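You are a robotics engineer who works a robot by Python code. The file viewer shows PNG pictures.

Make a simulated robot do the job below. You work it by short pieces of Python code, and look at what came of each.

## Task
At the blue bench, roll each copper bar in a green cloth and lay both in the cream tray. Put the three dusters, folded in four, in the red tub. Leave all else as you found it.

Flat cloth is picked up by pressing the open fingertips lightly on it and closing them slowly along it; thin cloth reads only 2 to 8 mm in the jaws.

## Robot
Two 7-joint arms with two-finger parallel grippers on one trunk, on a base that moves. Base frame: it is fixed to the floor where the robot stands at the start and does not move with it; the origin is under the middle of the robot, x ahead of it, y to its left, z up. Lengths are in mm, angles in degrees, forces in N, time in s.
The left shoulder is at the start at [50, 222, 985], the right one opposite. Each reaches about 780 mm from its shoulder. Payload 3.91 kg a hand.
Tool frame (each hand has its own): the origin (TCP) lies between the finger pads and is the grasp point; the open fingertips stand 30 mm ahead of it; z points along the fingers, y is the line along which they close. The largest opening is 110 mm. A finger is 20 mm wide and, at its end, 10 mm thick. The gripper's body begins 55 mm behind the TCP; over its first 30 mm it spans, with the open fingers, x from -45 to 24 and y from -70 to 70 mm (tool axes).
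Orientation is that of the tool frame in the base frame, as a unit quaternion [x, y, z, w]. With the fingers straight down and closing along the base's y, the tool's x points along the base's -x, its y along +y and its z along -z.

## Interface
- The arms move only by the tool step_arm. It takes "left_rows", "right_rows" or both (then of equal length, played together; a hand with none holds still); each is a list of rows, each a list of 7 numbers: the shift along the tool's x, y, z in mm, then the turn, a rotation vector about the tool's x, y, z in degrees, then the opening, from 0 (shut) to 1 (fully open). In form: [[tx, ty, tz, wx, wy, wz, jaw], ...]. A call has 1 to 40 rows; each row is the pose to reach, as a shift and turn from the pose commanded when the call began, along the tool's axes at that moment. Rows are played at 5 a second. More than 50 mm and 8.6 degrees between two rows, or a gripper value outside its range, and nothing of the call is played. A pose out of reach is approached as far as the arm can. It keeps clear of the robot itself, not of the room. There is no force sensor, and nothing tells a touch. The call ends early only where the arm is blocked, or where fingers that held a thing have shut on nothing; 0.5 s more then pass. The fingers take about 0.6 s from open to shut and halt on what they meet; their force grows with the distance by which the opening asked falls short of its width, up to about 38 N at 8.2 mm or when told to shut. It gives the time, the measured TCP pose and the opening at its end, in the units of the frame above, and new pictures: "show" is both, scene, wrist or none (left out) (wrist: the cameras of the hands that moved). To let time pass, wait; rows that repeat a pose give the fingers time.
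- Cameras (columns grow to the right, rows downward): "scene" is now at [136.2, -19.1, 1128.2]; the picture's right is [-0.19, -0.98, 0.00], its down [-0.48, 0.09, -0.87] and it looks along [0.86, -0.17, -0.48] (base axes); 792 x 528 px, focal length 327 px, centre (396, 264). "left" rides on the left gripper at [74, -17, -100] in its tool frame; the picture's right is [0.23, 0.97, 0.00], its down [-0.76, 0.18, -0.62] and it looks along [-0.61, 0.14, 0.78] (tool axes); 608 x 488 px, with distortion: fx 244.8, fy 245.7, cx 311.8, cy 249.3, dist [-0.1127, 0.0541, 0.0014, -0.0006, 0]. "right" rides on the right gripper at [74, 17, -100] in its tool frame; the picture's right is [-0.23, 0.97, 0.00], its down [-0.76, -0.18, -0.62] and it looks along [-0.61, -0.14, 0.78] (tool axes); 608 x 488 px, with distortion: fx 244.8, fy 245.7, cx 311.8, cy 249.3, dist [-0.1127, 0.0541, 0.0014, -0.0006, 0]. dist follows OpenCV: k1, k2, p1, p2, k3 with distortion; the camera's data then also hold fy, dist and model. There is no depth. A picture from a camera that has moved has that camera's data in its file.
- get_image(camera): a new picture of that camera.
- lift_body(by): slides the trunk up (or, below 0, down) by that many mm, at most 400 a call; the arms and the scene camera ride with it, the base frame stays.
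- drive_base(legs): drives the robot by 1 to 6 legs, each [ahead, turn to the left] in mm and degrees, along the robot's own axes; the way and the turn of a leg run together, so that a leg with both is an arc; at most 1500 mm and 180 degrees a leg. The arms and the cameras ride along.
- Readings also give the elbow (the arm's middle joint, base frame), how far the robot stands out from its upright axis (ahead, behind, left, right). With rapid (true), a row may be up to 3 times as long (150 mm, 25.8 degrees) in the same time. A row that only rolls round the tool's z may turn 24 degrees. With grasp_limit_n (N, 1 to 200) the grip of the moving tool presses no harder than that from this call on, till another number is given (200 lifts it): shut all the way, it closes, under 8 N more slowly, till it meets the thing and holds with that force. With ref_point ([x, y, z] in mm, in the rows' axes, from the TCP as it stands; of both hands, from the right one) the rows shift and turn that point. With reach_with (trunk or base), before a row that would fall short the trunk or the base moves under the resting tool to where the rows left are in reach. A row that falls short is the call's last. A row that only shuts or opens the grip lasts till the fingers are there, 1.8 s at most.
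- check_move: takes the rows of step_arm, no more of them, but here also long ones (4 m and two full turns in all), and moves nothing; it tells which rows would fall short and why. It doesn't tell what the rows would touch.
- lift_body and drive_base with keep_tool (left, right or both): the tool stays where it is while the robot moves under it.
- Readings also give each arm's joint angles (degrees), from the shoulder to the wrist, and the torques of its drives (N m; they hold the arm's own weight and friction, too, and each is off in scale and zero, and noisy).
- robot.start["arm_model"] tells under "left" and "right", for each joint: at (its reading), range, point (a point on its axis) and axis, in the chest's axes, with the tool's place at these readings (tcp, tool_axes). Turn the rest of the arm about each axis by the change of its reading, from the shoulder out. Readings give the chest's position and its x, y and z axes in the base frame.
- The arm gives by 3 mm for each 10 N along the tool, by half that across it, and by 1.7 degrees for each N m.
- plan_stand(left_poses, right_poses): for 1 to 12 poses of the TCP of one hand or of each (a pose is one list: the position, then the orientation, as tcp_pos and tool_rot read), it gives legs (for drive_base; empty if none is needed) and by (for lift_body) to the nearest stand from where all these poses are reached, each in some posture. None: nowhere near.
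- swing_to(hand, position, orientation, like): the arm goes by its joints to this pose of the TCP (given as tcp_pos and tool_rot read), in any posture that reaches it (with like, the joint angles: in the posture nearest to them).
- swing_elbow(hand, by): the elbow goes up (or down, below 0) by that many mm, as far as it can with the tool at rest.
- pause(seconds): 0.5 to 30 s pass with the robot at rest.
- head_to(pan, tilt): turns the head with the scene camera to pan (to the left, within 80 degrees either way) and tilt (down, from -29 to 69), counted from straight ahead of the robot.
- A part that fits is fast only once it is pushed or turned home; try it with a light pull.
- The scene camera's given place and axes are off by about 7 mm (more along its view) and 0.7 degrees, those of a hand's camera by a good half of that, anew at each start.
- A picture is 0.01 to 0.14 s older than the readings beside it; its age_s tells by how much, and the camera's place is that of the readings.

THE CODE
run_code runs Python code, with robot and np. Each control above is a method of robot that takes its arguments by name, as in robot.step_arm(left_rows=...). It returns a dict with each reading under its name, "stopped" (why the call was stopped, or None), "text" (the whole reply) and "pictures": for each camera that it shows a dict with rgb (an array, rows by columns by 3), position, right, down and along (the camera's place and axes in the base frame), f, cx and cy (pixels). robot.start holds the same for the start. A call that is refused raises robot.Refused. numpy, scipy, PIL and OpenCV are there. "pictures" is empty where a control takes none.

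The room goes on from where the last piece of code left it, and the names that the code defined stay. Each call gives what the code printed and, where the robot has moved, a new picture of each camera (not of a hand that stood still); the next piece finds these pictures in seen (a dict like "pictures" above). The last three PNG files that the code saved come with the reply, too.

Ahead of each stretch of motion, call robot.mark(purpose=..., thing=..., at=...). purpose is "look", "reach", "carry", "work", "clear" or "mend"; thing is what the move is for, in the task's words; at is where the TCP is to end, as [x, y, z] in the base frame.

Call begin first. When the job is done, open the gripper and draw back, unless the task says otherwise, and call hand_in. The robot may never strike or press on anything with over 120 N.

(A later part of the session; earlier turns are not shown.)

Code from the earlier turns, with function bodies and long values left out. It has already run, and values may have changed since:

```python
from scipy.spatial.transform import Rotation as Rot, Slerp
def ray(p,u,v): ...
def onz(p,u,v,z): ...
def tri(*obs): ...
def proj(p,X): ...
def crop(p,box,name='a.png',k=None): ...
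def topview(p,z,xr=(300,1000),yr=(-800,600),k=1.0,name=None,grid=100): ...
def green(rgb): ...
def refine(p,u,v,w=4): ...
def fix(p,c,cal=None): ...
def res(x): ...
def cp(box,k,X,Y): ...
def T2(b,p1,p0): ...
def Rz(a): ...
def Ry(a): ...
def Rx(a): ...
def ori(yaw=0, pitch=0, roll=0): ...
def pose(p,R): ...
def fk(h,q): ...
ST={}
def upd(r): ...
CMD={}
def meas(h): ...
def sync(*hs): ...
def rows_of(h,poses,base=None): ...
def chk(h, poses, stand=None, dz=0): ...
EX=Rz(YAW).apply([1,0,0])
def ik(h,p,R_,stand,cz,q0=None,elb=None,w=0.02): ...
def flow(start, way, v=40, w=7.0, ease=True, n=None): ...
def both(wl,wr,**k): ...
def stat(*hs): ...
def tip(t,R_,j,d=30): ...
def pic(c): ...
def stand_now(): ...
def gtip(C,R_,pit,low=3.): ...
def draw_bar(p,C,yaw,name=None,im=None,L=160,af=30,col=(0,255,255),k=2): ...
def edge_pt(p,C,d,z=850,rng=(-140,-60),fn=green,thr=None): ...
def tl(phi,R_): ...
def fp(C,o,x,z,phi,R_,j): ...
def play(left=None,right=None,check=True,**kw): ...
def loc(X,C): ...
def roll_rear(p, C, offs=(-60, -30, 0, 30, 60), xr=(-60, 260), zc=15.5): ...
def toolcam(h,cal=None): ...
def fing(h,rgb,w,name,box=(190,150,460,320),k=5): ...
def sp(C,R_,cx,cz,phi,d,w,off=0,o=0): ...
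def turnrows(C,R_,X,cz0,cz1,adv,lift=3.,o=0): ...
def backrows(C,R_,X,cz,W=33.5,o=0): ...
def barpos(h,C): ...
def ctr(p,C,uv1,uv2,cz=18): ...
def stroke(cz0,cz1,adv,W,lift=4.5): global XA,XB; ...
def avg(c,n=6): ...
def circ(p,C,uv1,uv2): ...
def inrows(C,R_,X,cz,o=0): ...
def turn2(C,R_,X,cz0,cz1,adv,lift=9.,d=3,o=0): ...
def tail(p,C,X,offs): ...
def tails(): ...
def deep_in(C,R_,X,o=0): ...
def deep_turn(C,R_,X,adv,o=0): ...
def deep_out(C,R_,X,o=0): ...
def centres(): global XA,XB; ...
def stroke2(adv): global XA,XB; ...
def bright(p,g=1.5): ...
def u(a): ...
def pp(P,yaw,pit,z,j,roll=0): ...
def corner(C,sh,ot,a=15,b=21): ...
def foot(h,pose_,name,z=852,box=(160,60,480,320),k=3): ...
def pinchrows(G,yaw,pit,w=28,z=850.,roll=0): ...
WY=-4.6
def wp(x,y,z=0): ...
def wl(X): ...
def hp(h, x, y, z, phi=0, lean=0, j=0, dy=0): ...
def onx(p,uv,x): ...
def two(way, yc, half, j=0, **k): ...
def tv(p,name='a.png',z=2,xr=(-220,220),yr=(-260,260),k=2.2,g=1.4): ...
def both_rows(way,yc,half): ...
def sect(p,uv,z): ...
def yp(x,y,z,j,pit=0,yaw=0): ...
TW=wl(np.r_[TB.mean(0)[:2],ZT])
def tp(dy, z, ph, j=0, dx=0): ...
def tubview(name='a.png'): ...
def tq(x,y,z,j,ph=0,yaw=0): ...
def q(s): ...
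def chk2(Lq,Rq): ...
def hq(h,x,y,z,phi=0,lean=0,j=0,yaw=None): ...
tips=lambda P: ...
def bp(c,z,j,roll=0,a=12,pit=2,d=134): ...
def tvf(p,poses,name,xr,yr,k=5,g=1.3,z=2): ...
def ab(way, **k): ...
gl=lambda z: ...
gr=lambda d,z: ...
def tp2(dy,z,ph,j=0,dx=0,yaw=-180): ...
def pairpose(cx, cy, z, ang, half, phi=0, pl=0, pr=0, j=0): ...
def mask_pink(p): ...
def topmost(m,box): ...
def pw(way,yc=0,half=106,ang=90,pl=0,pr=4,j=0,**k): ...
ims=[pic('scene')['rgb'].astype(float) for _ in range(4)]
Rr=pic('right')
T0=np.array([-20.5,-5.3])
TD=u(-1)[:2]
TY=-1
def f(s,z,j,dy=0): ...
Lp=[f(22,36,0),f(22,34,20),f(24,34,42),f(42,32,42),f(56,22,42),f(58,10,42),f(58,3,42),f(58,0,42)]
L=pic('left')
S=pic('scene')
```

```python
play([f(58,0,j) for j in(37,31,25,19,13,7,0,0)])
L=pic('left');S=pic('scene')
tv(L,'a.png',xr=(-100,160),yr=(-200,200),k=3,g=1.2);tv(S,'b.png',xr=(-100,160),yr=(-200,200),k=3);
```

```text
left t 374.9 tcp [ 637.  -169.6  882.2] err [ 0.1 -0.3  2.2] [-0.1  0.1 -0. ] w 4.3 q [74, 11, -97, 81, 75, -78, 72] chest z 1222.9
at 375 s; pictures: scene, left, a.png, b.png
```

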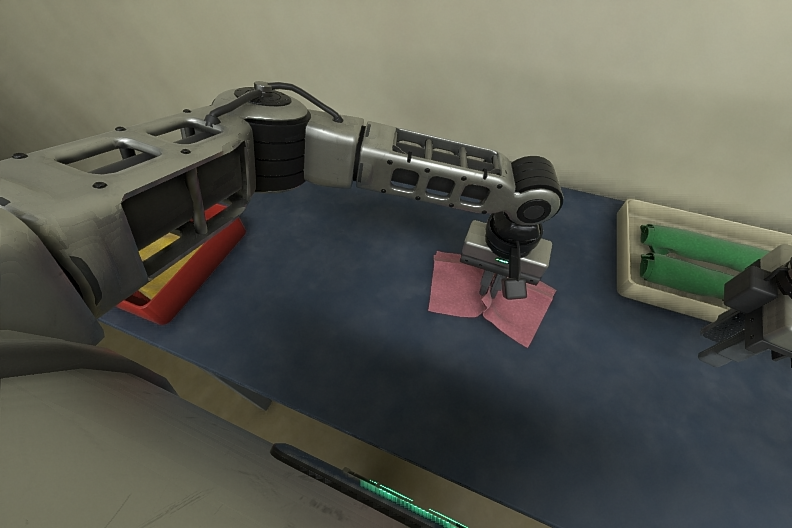

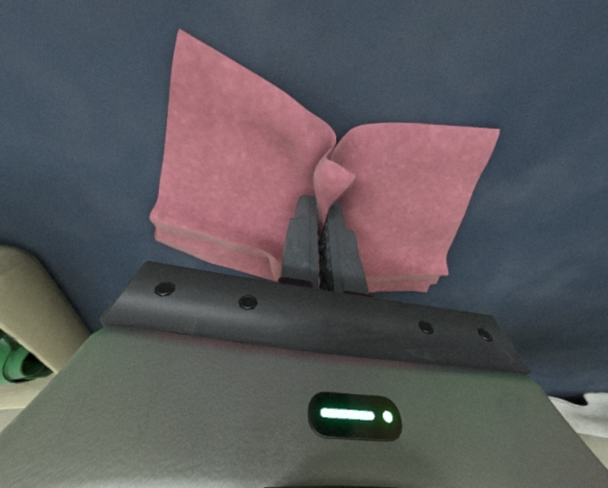

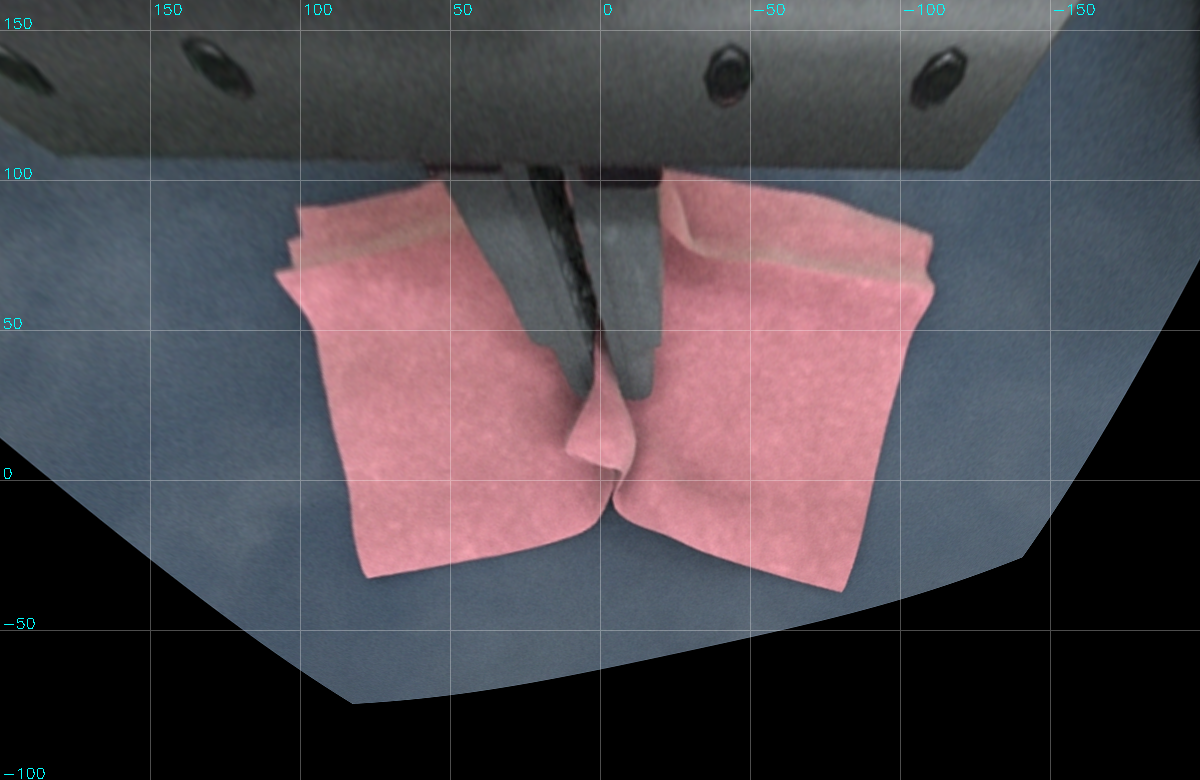

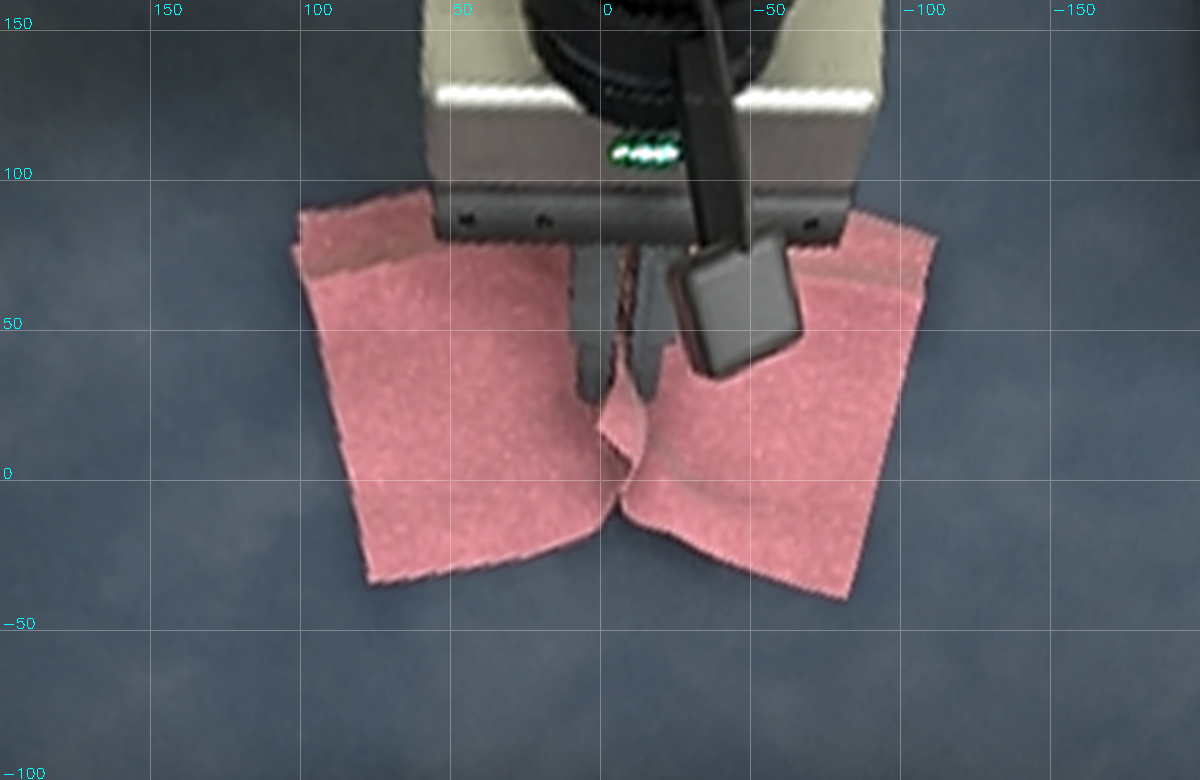

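```python
def tp3(dy,z,ph,j=0,dx=0,yaw=0,pit=0):
    return tip(wp(TW[0]+dx,TW[1]+dy,z),Rot.from_rotvec(-EX*np.radians(ph))*ori(WY+yaw,pit),j)
up=[f(58,40,0),yp(36,-4,100,0,4,-1),yp(25,40,138,0,7,0),yp(-30,200,150,0,7,0),tp3(-190,150,0,0,16,0,7)]
down=[tp3(-135,138,2,0,4,0,7),tp3(-85,126,4,0,-3,0,7),tp3(-45,106,9,0,-5,0,7),tp3(-10,90,15,0,-5,0,7),tp3(16,68,24,0,-5,0,7),tp3(34,35,33,0,-5,0,7)]
Lp=flow(CMD['left'],up,v=36);Lq=flow(Lp[-1],down,v=24)
print(len(Lp),len(Lq),q(chk('left',Lp+Lq)['text']))
robot.mark(purpose='carry',thing='pink duster',at=[float(v) for v in Lq[-1][0]])
play(Lp)
S=pic('scene');c=proj(S,wp(TW[0],TW[1]-170,90))[0].astype(int);crop(bright(S,1.4),(max(0,c[0]-150),c[1]-110,c[0]+110,c[1]+100),'a.png',4)
L=pic('left');crop(bright(L,1.3),(150,20,500,300),'b.png',3)
```

```text
16 14 every row is in reach
left t 378.6 tcp [ 540.   207.7 1029. ] err [ 0.4  0.5 -0.8] [ 0.1  0.3 -0.1] w 4.0 q [86, 96, -87, 133, 85, -84, 38] chest z 1221.6
at 379 s; pictures: scene, left, a.png, b.png
```

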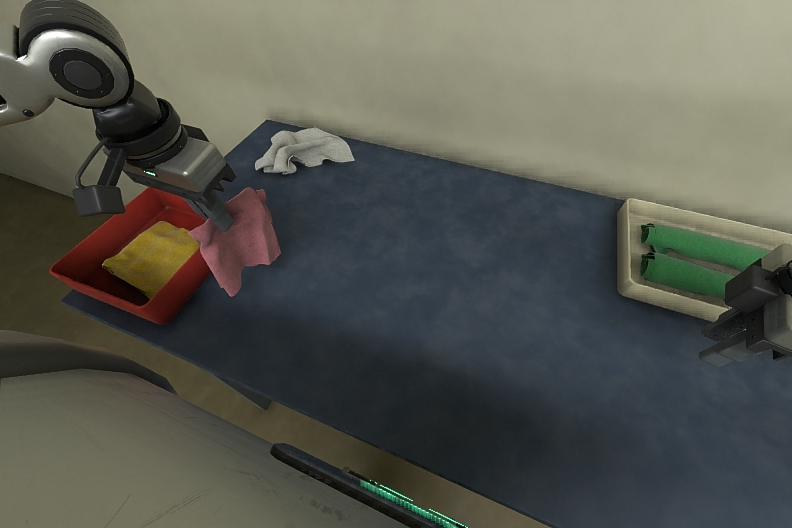

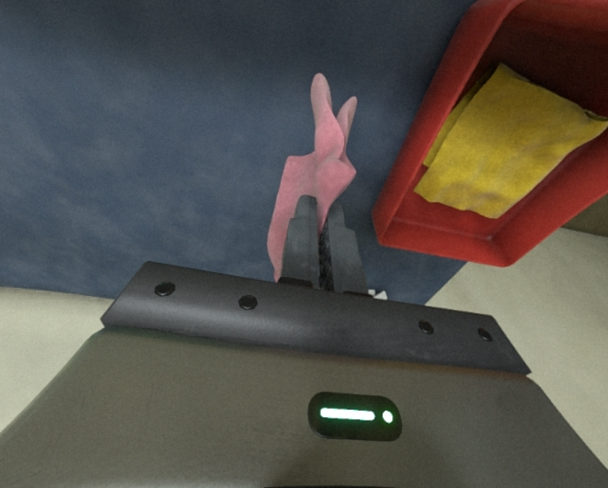

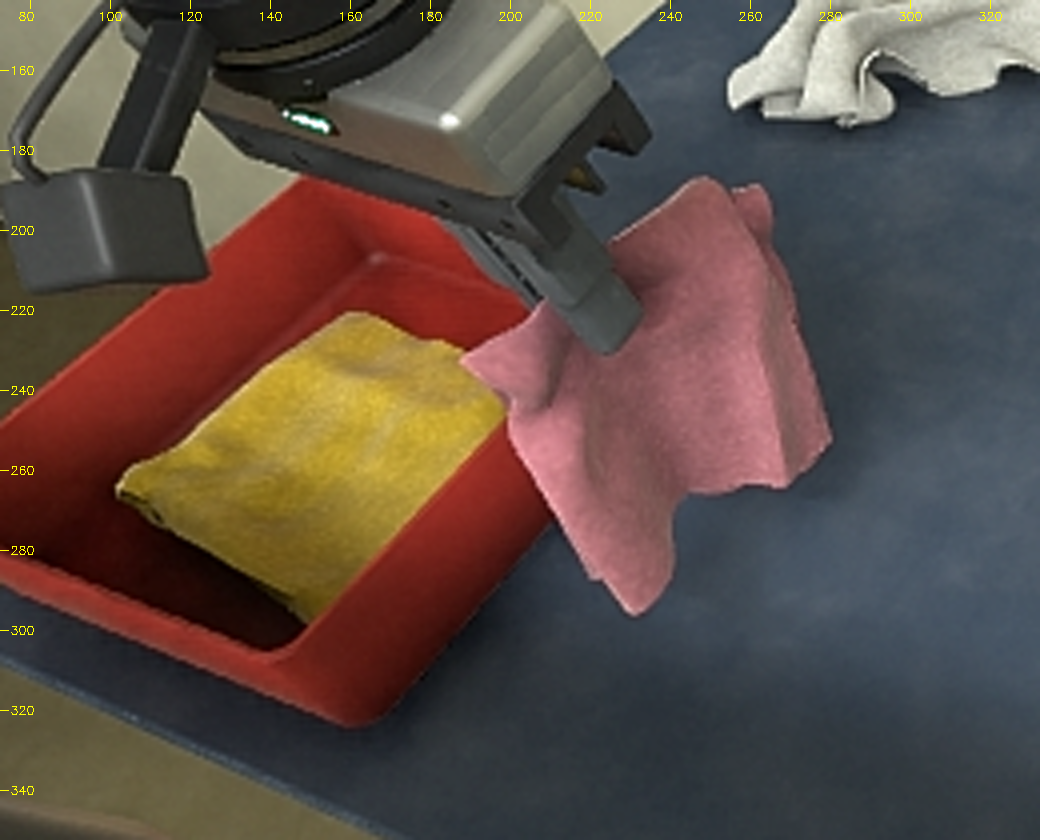

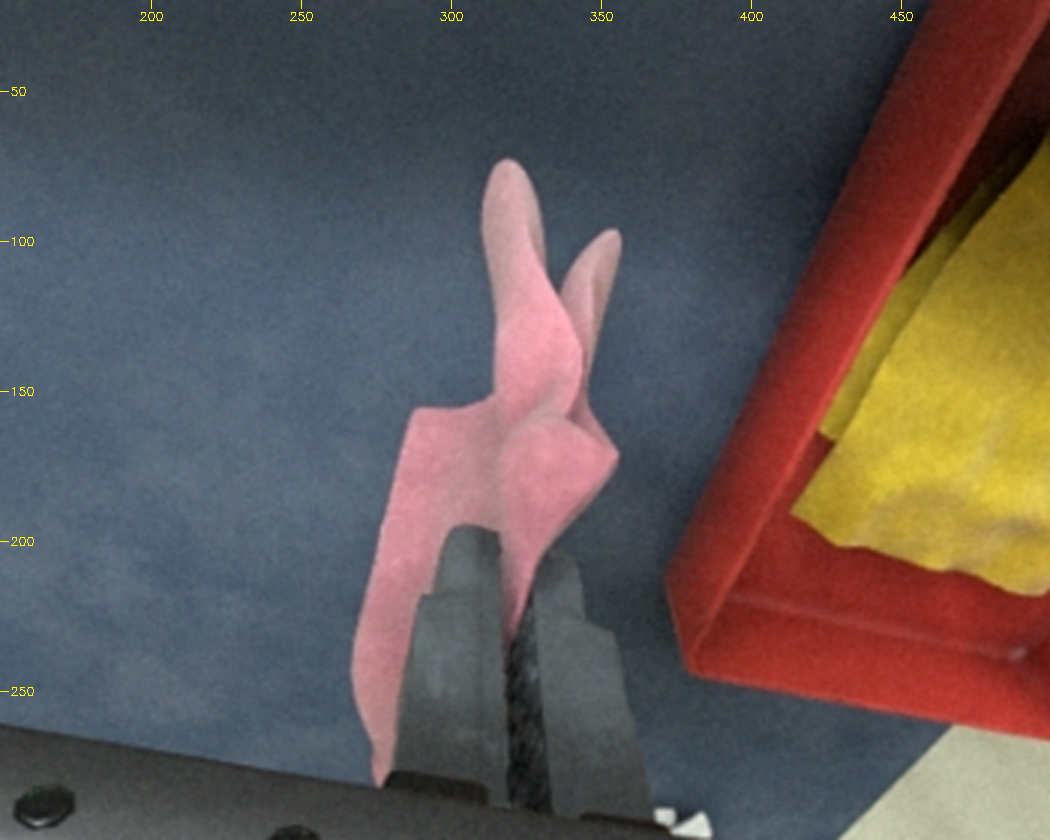

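```python
play(Lq)
tubview('a.png')
L=pic('left');crop(bright(L,1.3),(100,20,520,320),'b.png',3)
```

```text
left t 382.0 tcp [537.8 448.1 909.2] err [-0.1 -0.3 -0.8] [ 0.1 -0.1 -0.2] w 4.0 q [77, 86, -117, 50, 146, -80, -51] chest z 1221.6
at 382 s; pictures: scene, left, a.png, b.png
```

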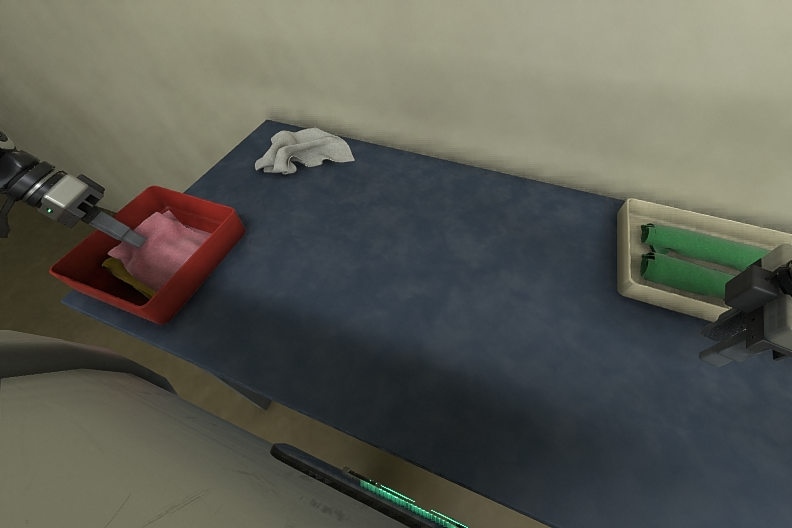

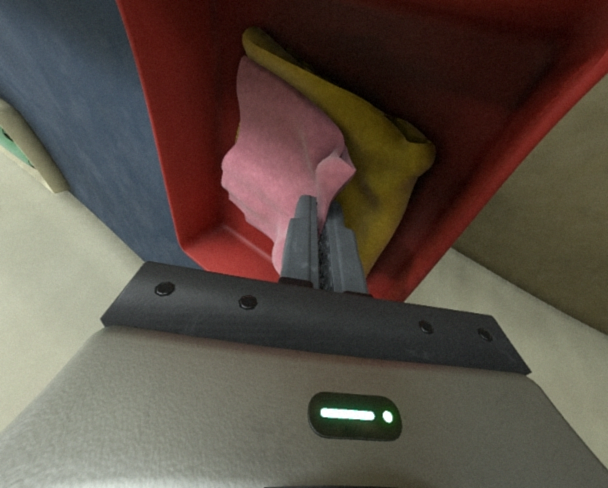

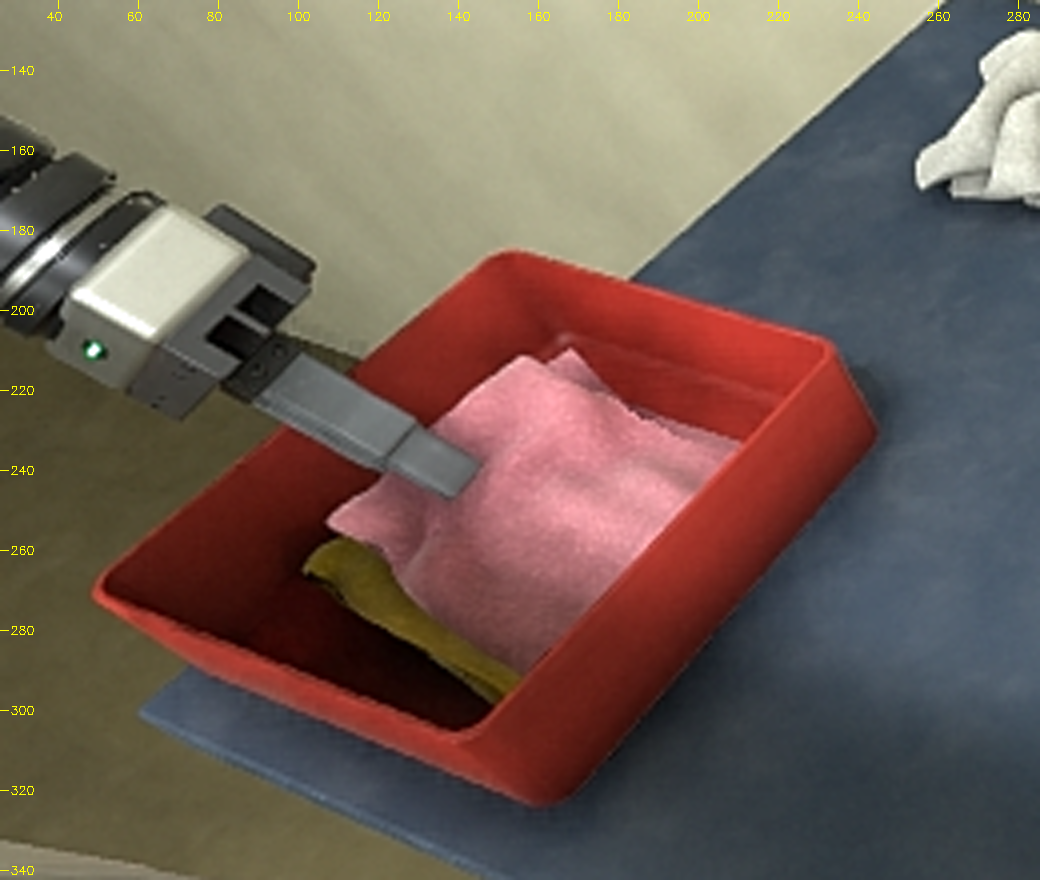

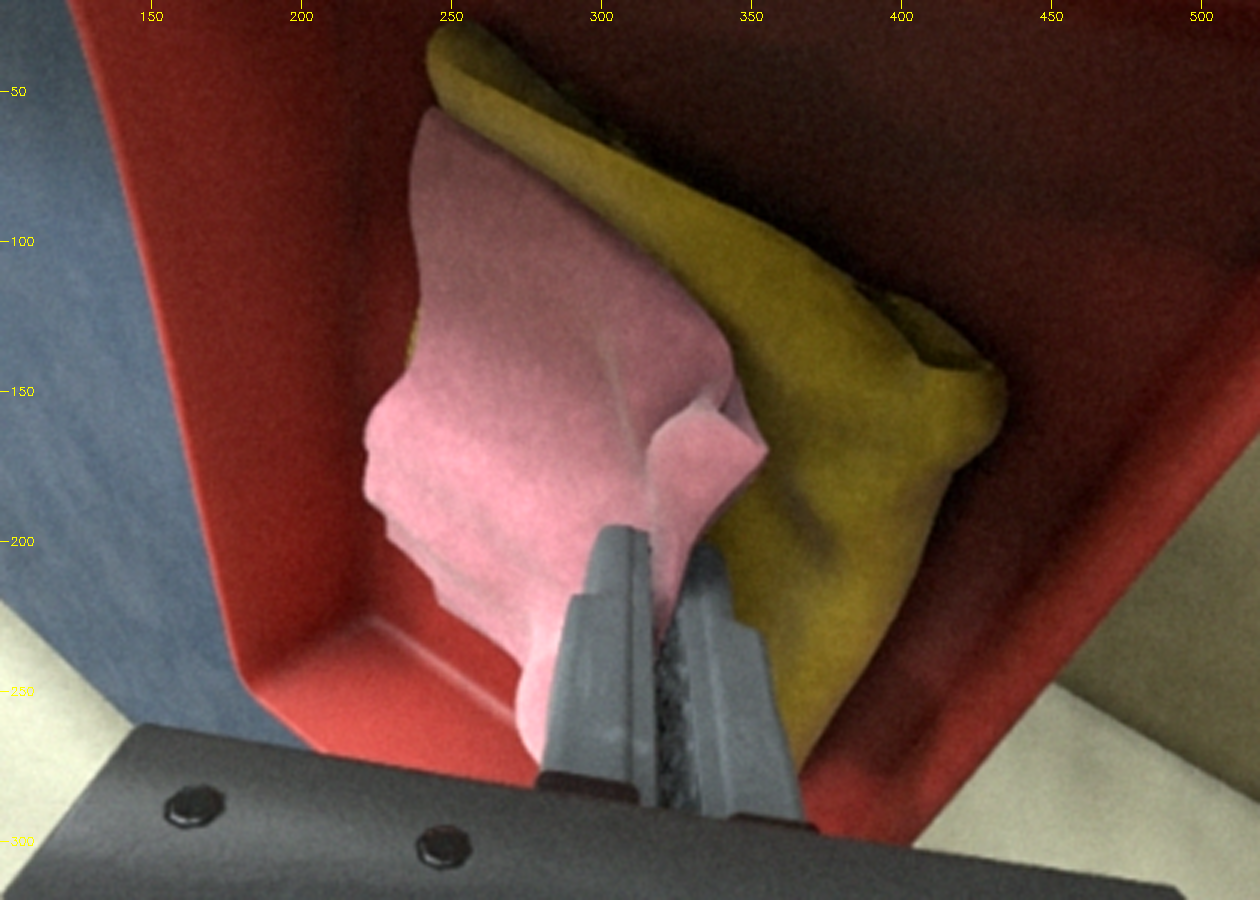

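```python
Lp=[tp3(38,30,34,0,-5,0,7),tp3(39,30,35,10,-5,0,7),tp3(44,34,35,17,-5,0,7),tp3(53,45,33,19,-5,0,6),tp3(60,61,28,19,-5,0,5)]
Lp+=flow(Lp[-1],[tp3(45,102,16,22,0,0,3),tp3(-10,135,4,28,10,0,0)],v=36)
robot.mark(purpose='clear',thing='pink duster',at=[float(v) for v in Lp[-1][0]])
play(Lp)
tubview('a.png')
L=pic('left')
tv(L,'b.png',z=20,xr=(-230,30),yr=(420,690),k=3.5,g=1.3);
ims=[pic('scene')['rgb'].astype(float) for _ in range(4)];S=pic('scene');S['rgb']=np.mean(ims,0).astype(np.uint8)
tv(S,'c.png',xr=(130,400),yr=(320,640),k=3.5,g=1.2);
```

```text
left t 384.9 tcp [ 551.9  389.3 1014.8] err [ 0.   0.4 -0.1] [ 0.1  0.1 -0.1] w 27.0 q [92, 101, -94, 97, 93, -87, -4] chest z 1221.6
at 385 s; pictures: scene, left, a.png, b.png, c.png
```

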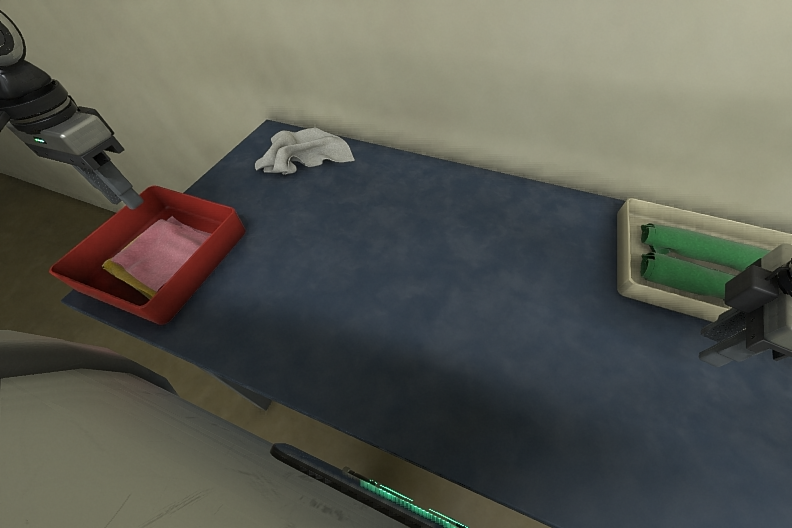

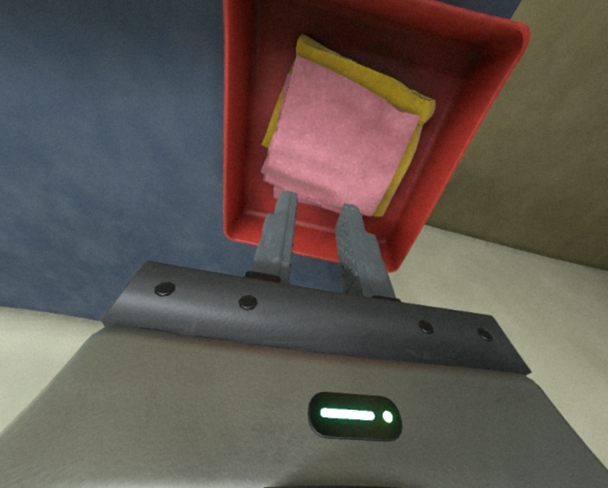

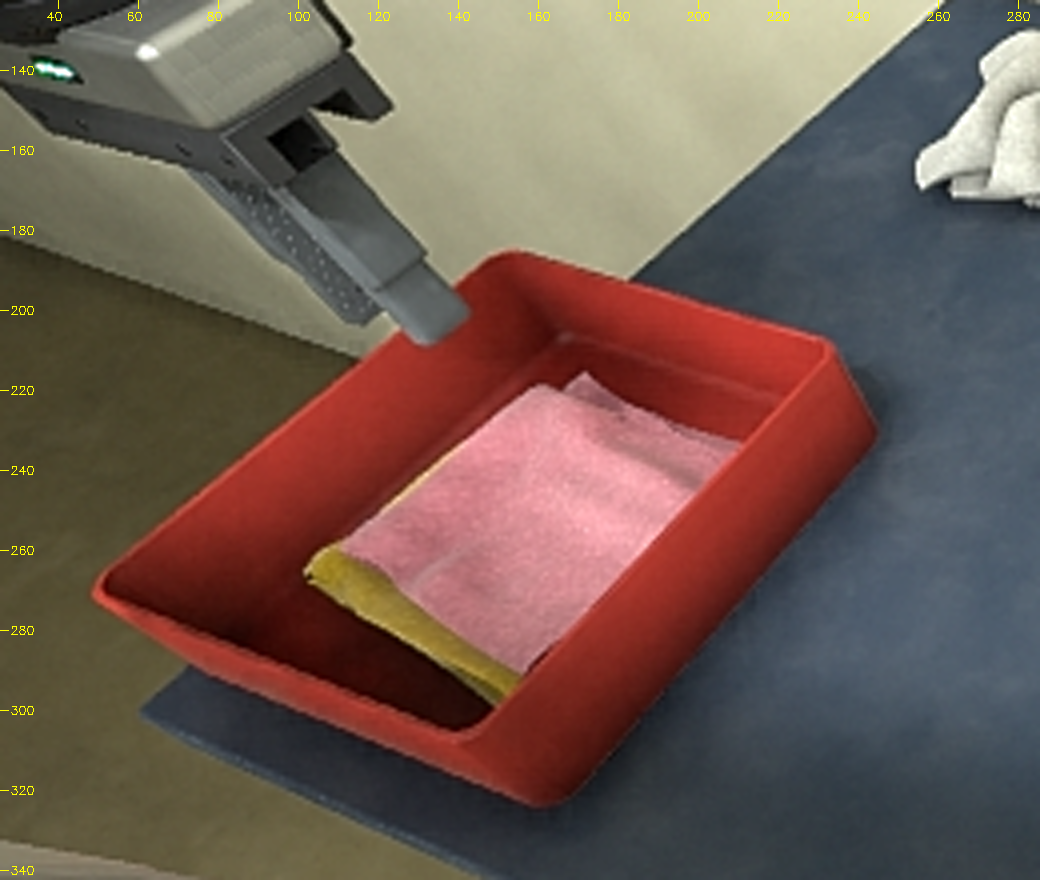

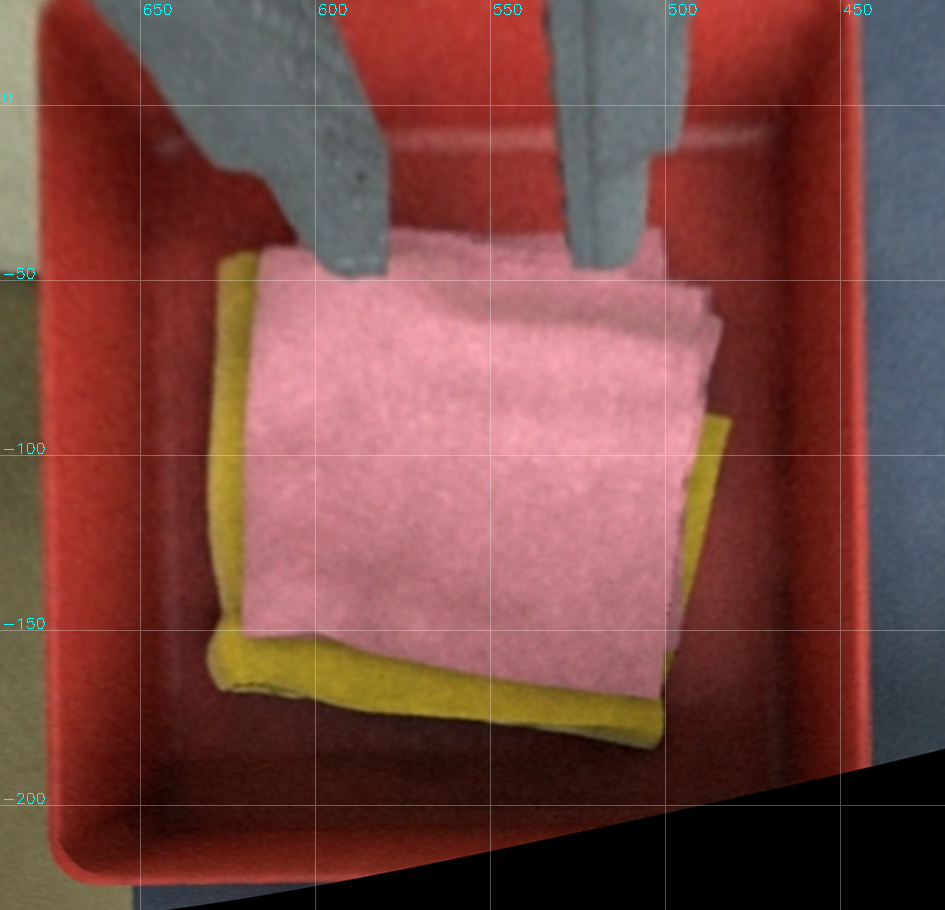

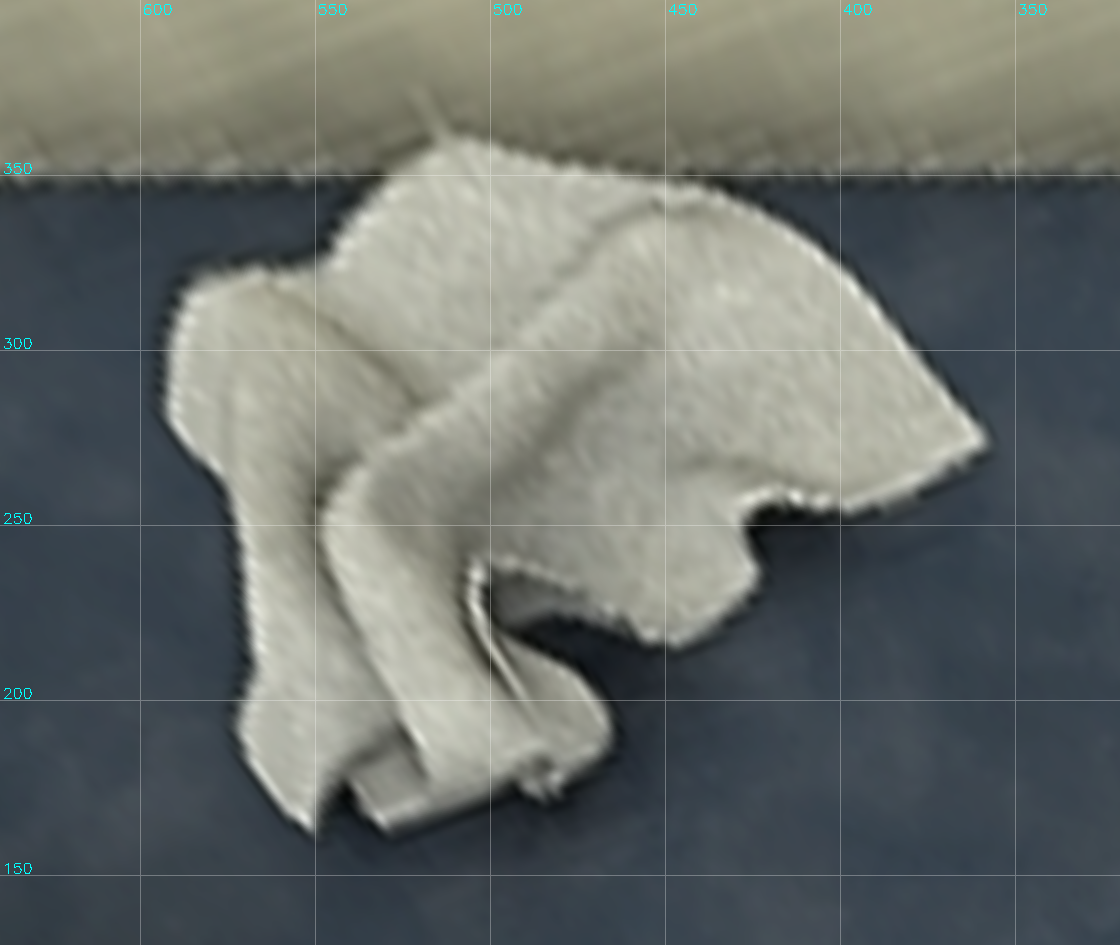

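```python
print(ST['stands out'],ST['trunk travel left (down, up)'],ST['chest position'])
Wr=np.array([274,358.]);G=Wr+22*u(38)[:2]+24*u(120)[:2];print(G)
for pit in(20,28,35,42,50):
  for yw in(32,):
    w=flow(CMD['left'],[yp(100,430,130,28,pit*.7,yw*.6),yp(G[0]-15,G[1]-10,35,28,pit,yw),yp(G[0]+4,G[1],-3,28,pit,yw)],v=40)
    print(pit,yw,q(chk('left',w)['text']))
```

```text
[460.0, 290.0, 610.0, 540.0] [-464.0, 18.0] [206.1, -127.2, 1221.6]
[279.3 392.3]
20 32 left hand would fall short: row 13, 14 (row 13: the arm is stretched; short by 11.0 mm and 0.0 degrees; the last pose is in reach with the trunk moved by -100.0 mm; with reach_with the robot looks for a place from which the rows are in reach)
28 32 every row is in reach
35 32 every row is in reach
42 32 every row is in reach
50 32 every row is in reach
at 385 s; pictures: scene
```

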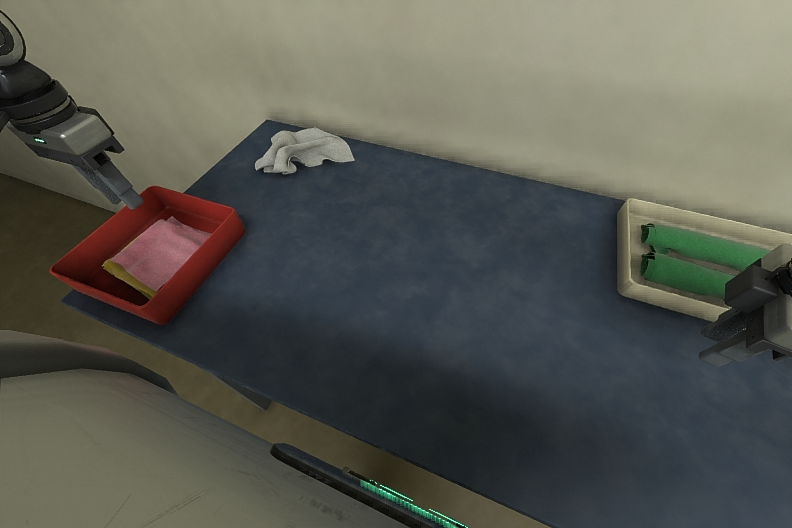

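```python
PIT=30
Lp=flow(CMD['left'],[yp(100,440,125,28,20,20),yp(G[0]-18,G[1]-8,45,28,PIT,32)],v=38)
robot.mark(purpose='reach',thing='white duster',at=[float(v) for v in yp(G[0],G[1],0,28,PIT,32)[0]])
play(Lp)
L=pic('left');tvf(L,[yp(G[0],G[1],0,28,PIT,32)],'a.png',(200,370),(320,520),k=5,g=1.0);crop(bright(L,1.0),(250,60,608,320),'b.png',4)
```

```text
left t 388.0 tcp [878.  194.5 924.1] err [ 0.  -0.7 -1.9] [0.1 0.3 0.3] w 27.0 q [80, 37, -100, 54, 65, -55, 62] chest z 1221.4
at 388 s; pictures: scene, left, a.png, b.png
```

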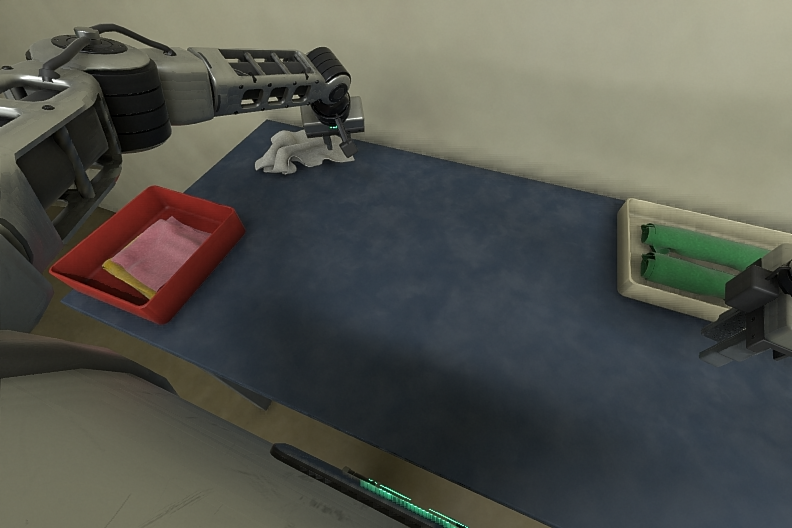

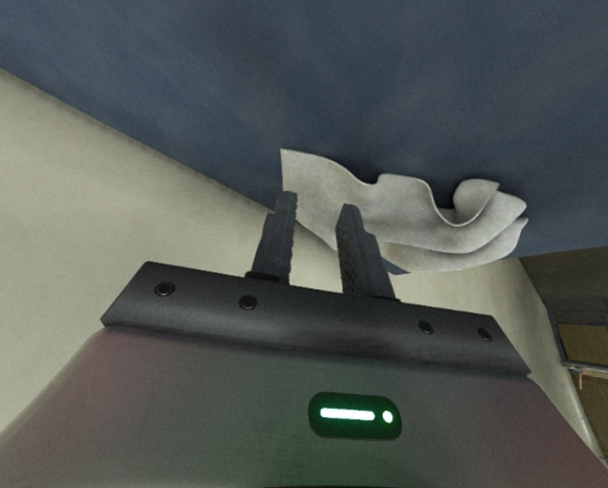

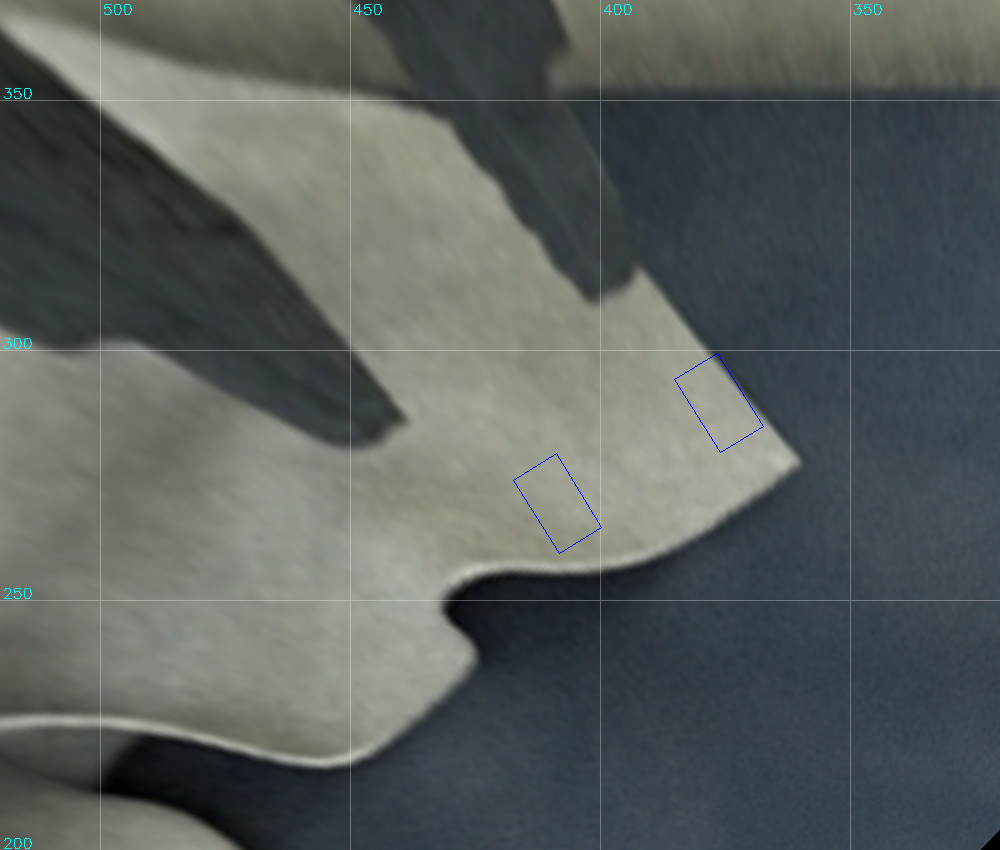

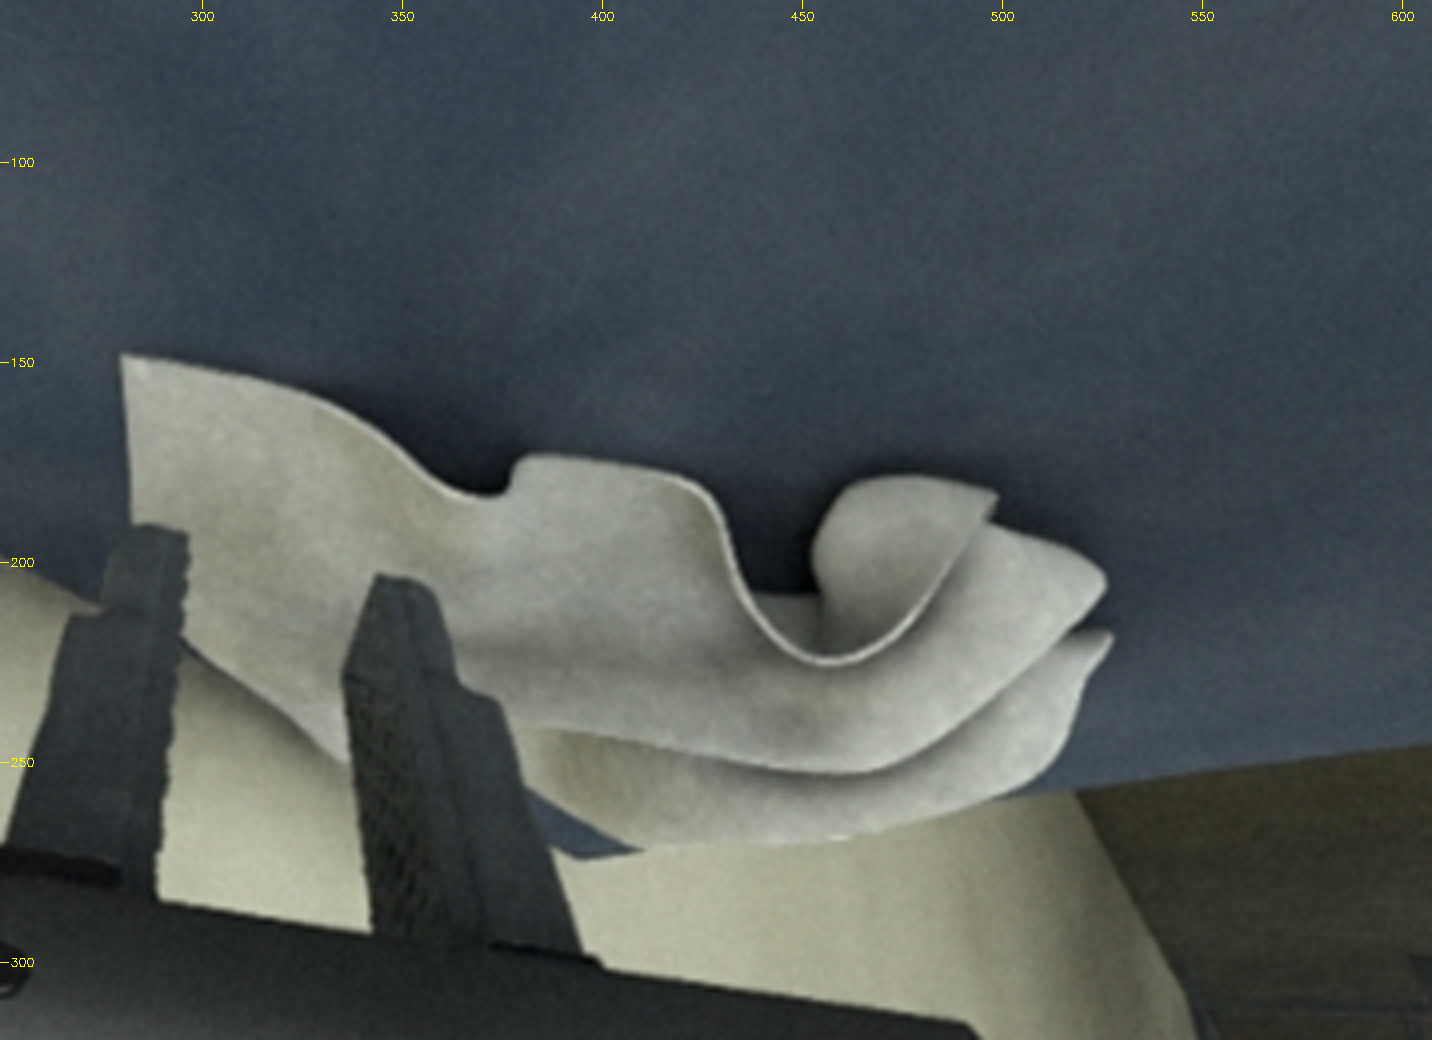

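```python
G=np.array([277.5,360.])+22*u(39)[:2]+24*u(127)[:2];print(G)
f=lambda z,j:yp(G[0],G[1],z,j,PIT,37)
Lp=flow(CMD['left'],[f(18,28)],v=20,ease=False)+[f(7,28),f(1,28),f(-.3,28)]+[f(-.3,j) for j in(24,19.5,15,10.5,5,0,0)]
play(Lp)
L=pic('left');crop(bright(L,1.0),(220,110,440,280),'a.png',5)
```

```text
[280.2 393. ]
left t 391.6 tcp [898.8 201.1 882.4] err [ 0.7 -0.1  1.7] [ 0.  -0.  -0.1] w 1.8 q [74, 26, -97, 31, 68, -50, 56] chest z 1221.4
at 392 s; pictures: scene, left, a.png
```

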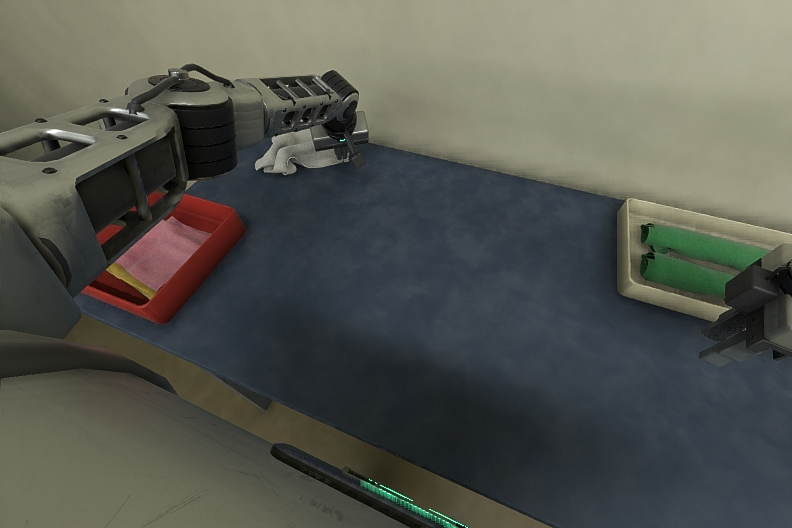

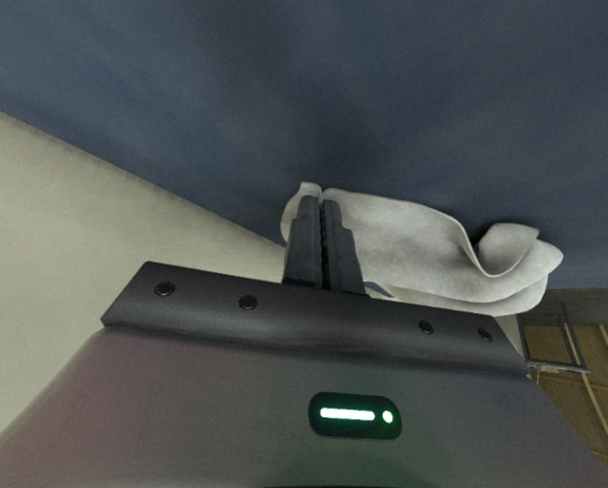

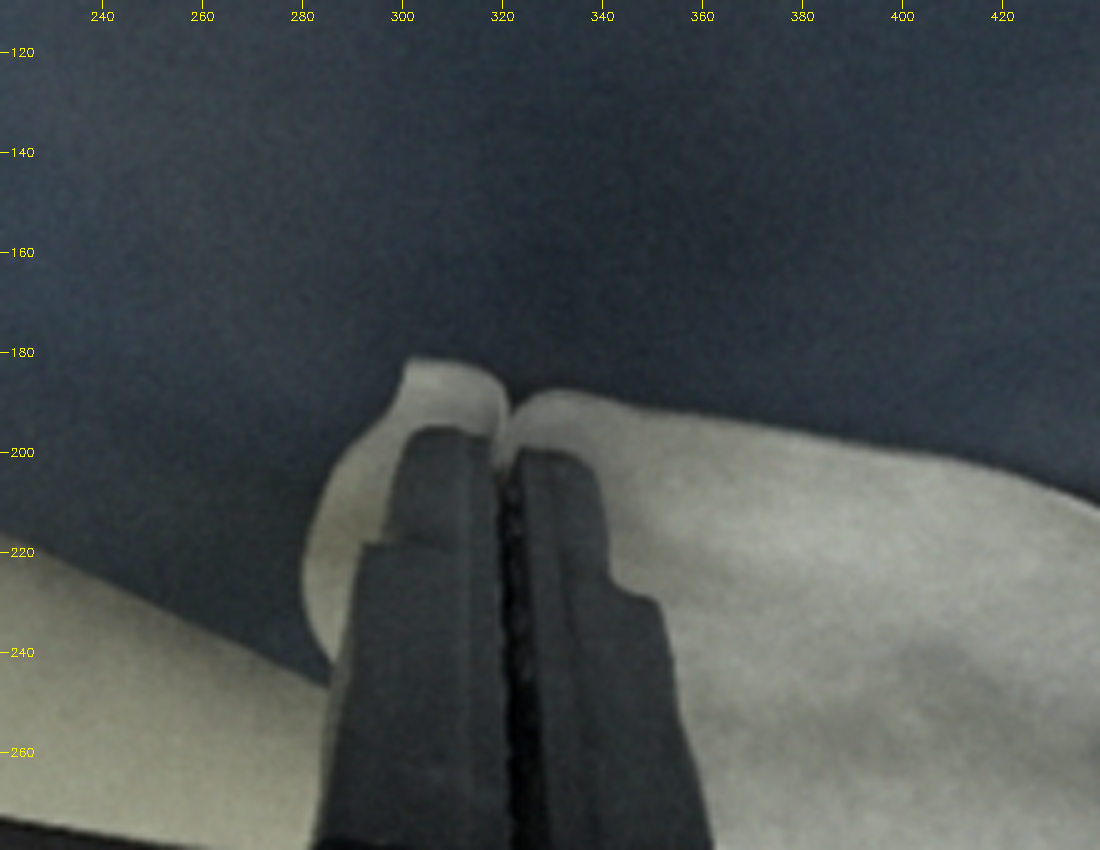

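```python
Lp=flow(CMD['left'],[yp(270,365,8,0,28,35),yp(190,210,10,0,20,22),yp(70,70,10,0,12,10),yp(-45,-25,6,0,6,0)],v=34)
print(len(Lp))
robot.mark(purpose='carry',thing='white duster',at=[float(v) for v in Lp[-1][0]])
play(Lp)
S=pic('scene');L=pic('left')
tv(S,'a.png',xr=(-130,260),yr=(-120,300),k=3,g=1.2)
```

```text
18
left t 395.6 tcp [ 549.7 -181.3  886.8] err [-0.3 -0.2 -0.1] [-0.1  0.2  0. ] w 1.8 q [74, 10, -102, 102, 65, -79, 96] chest z 1222.5
at 396 s; pictures: scene, left, a.png
```

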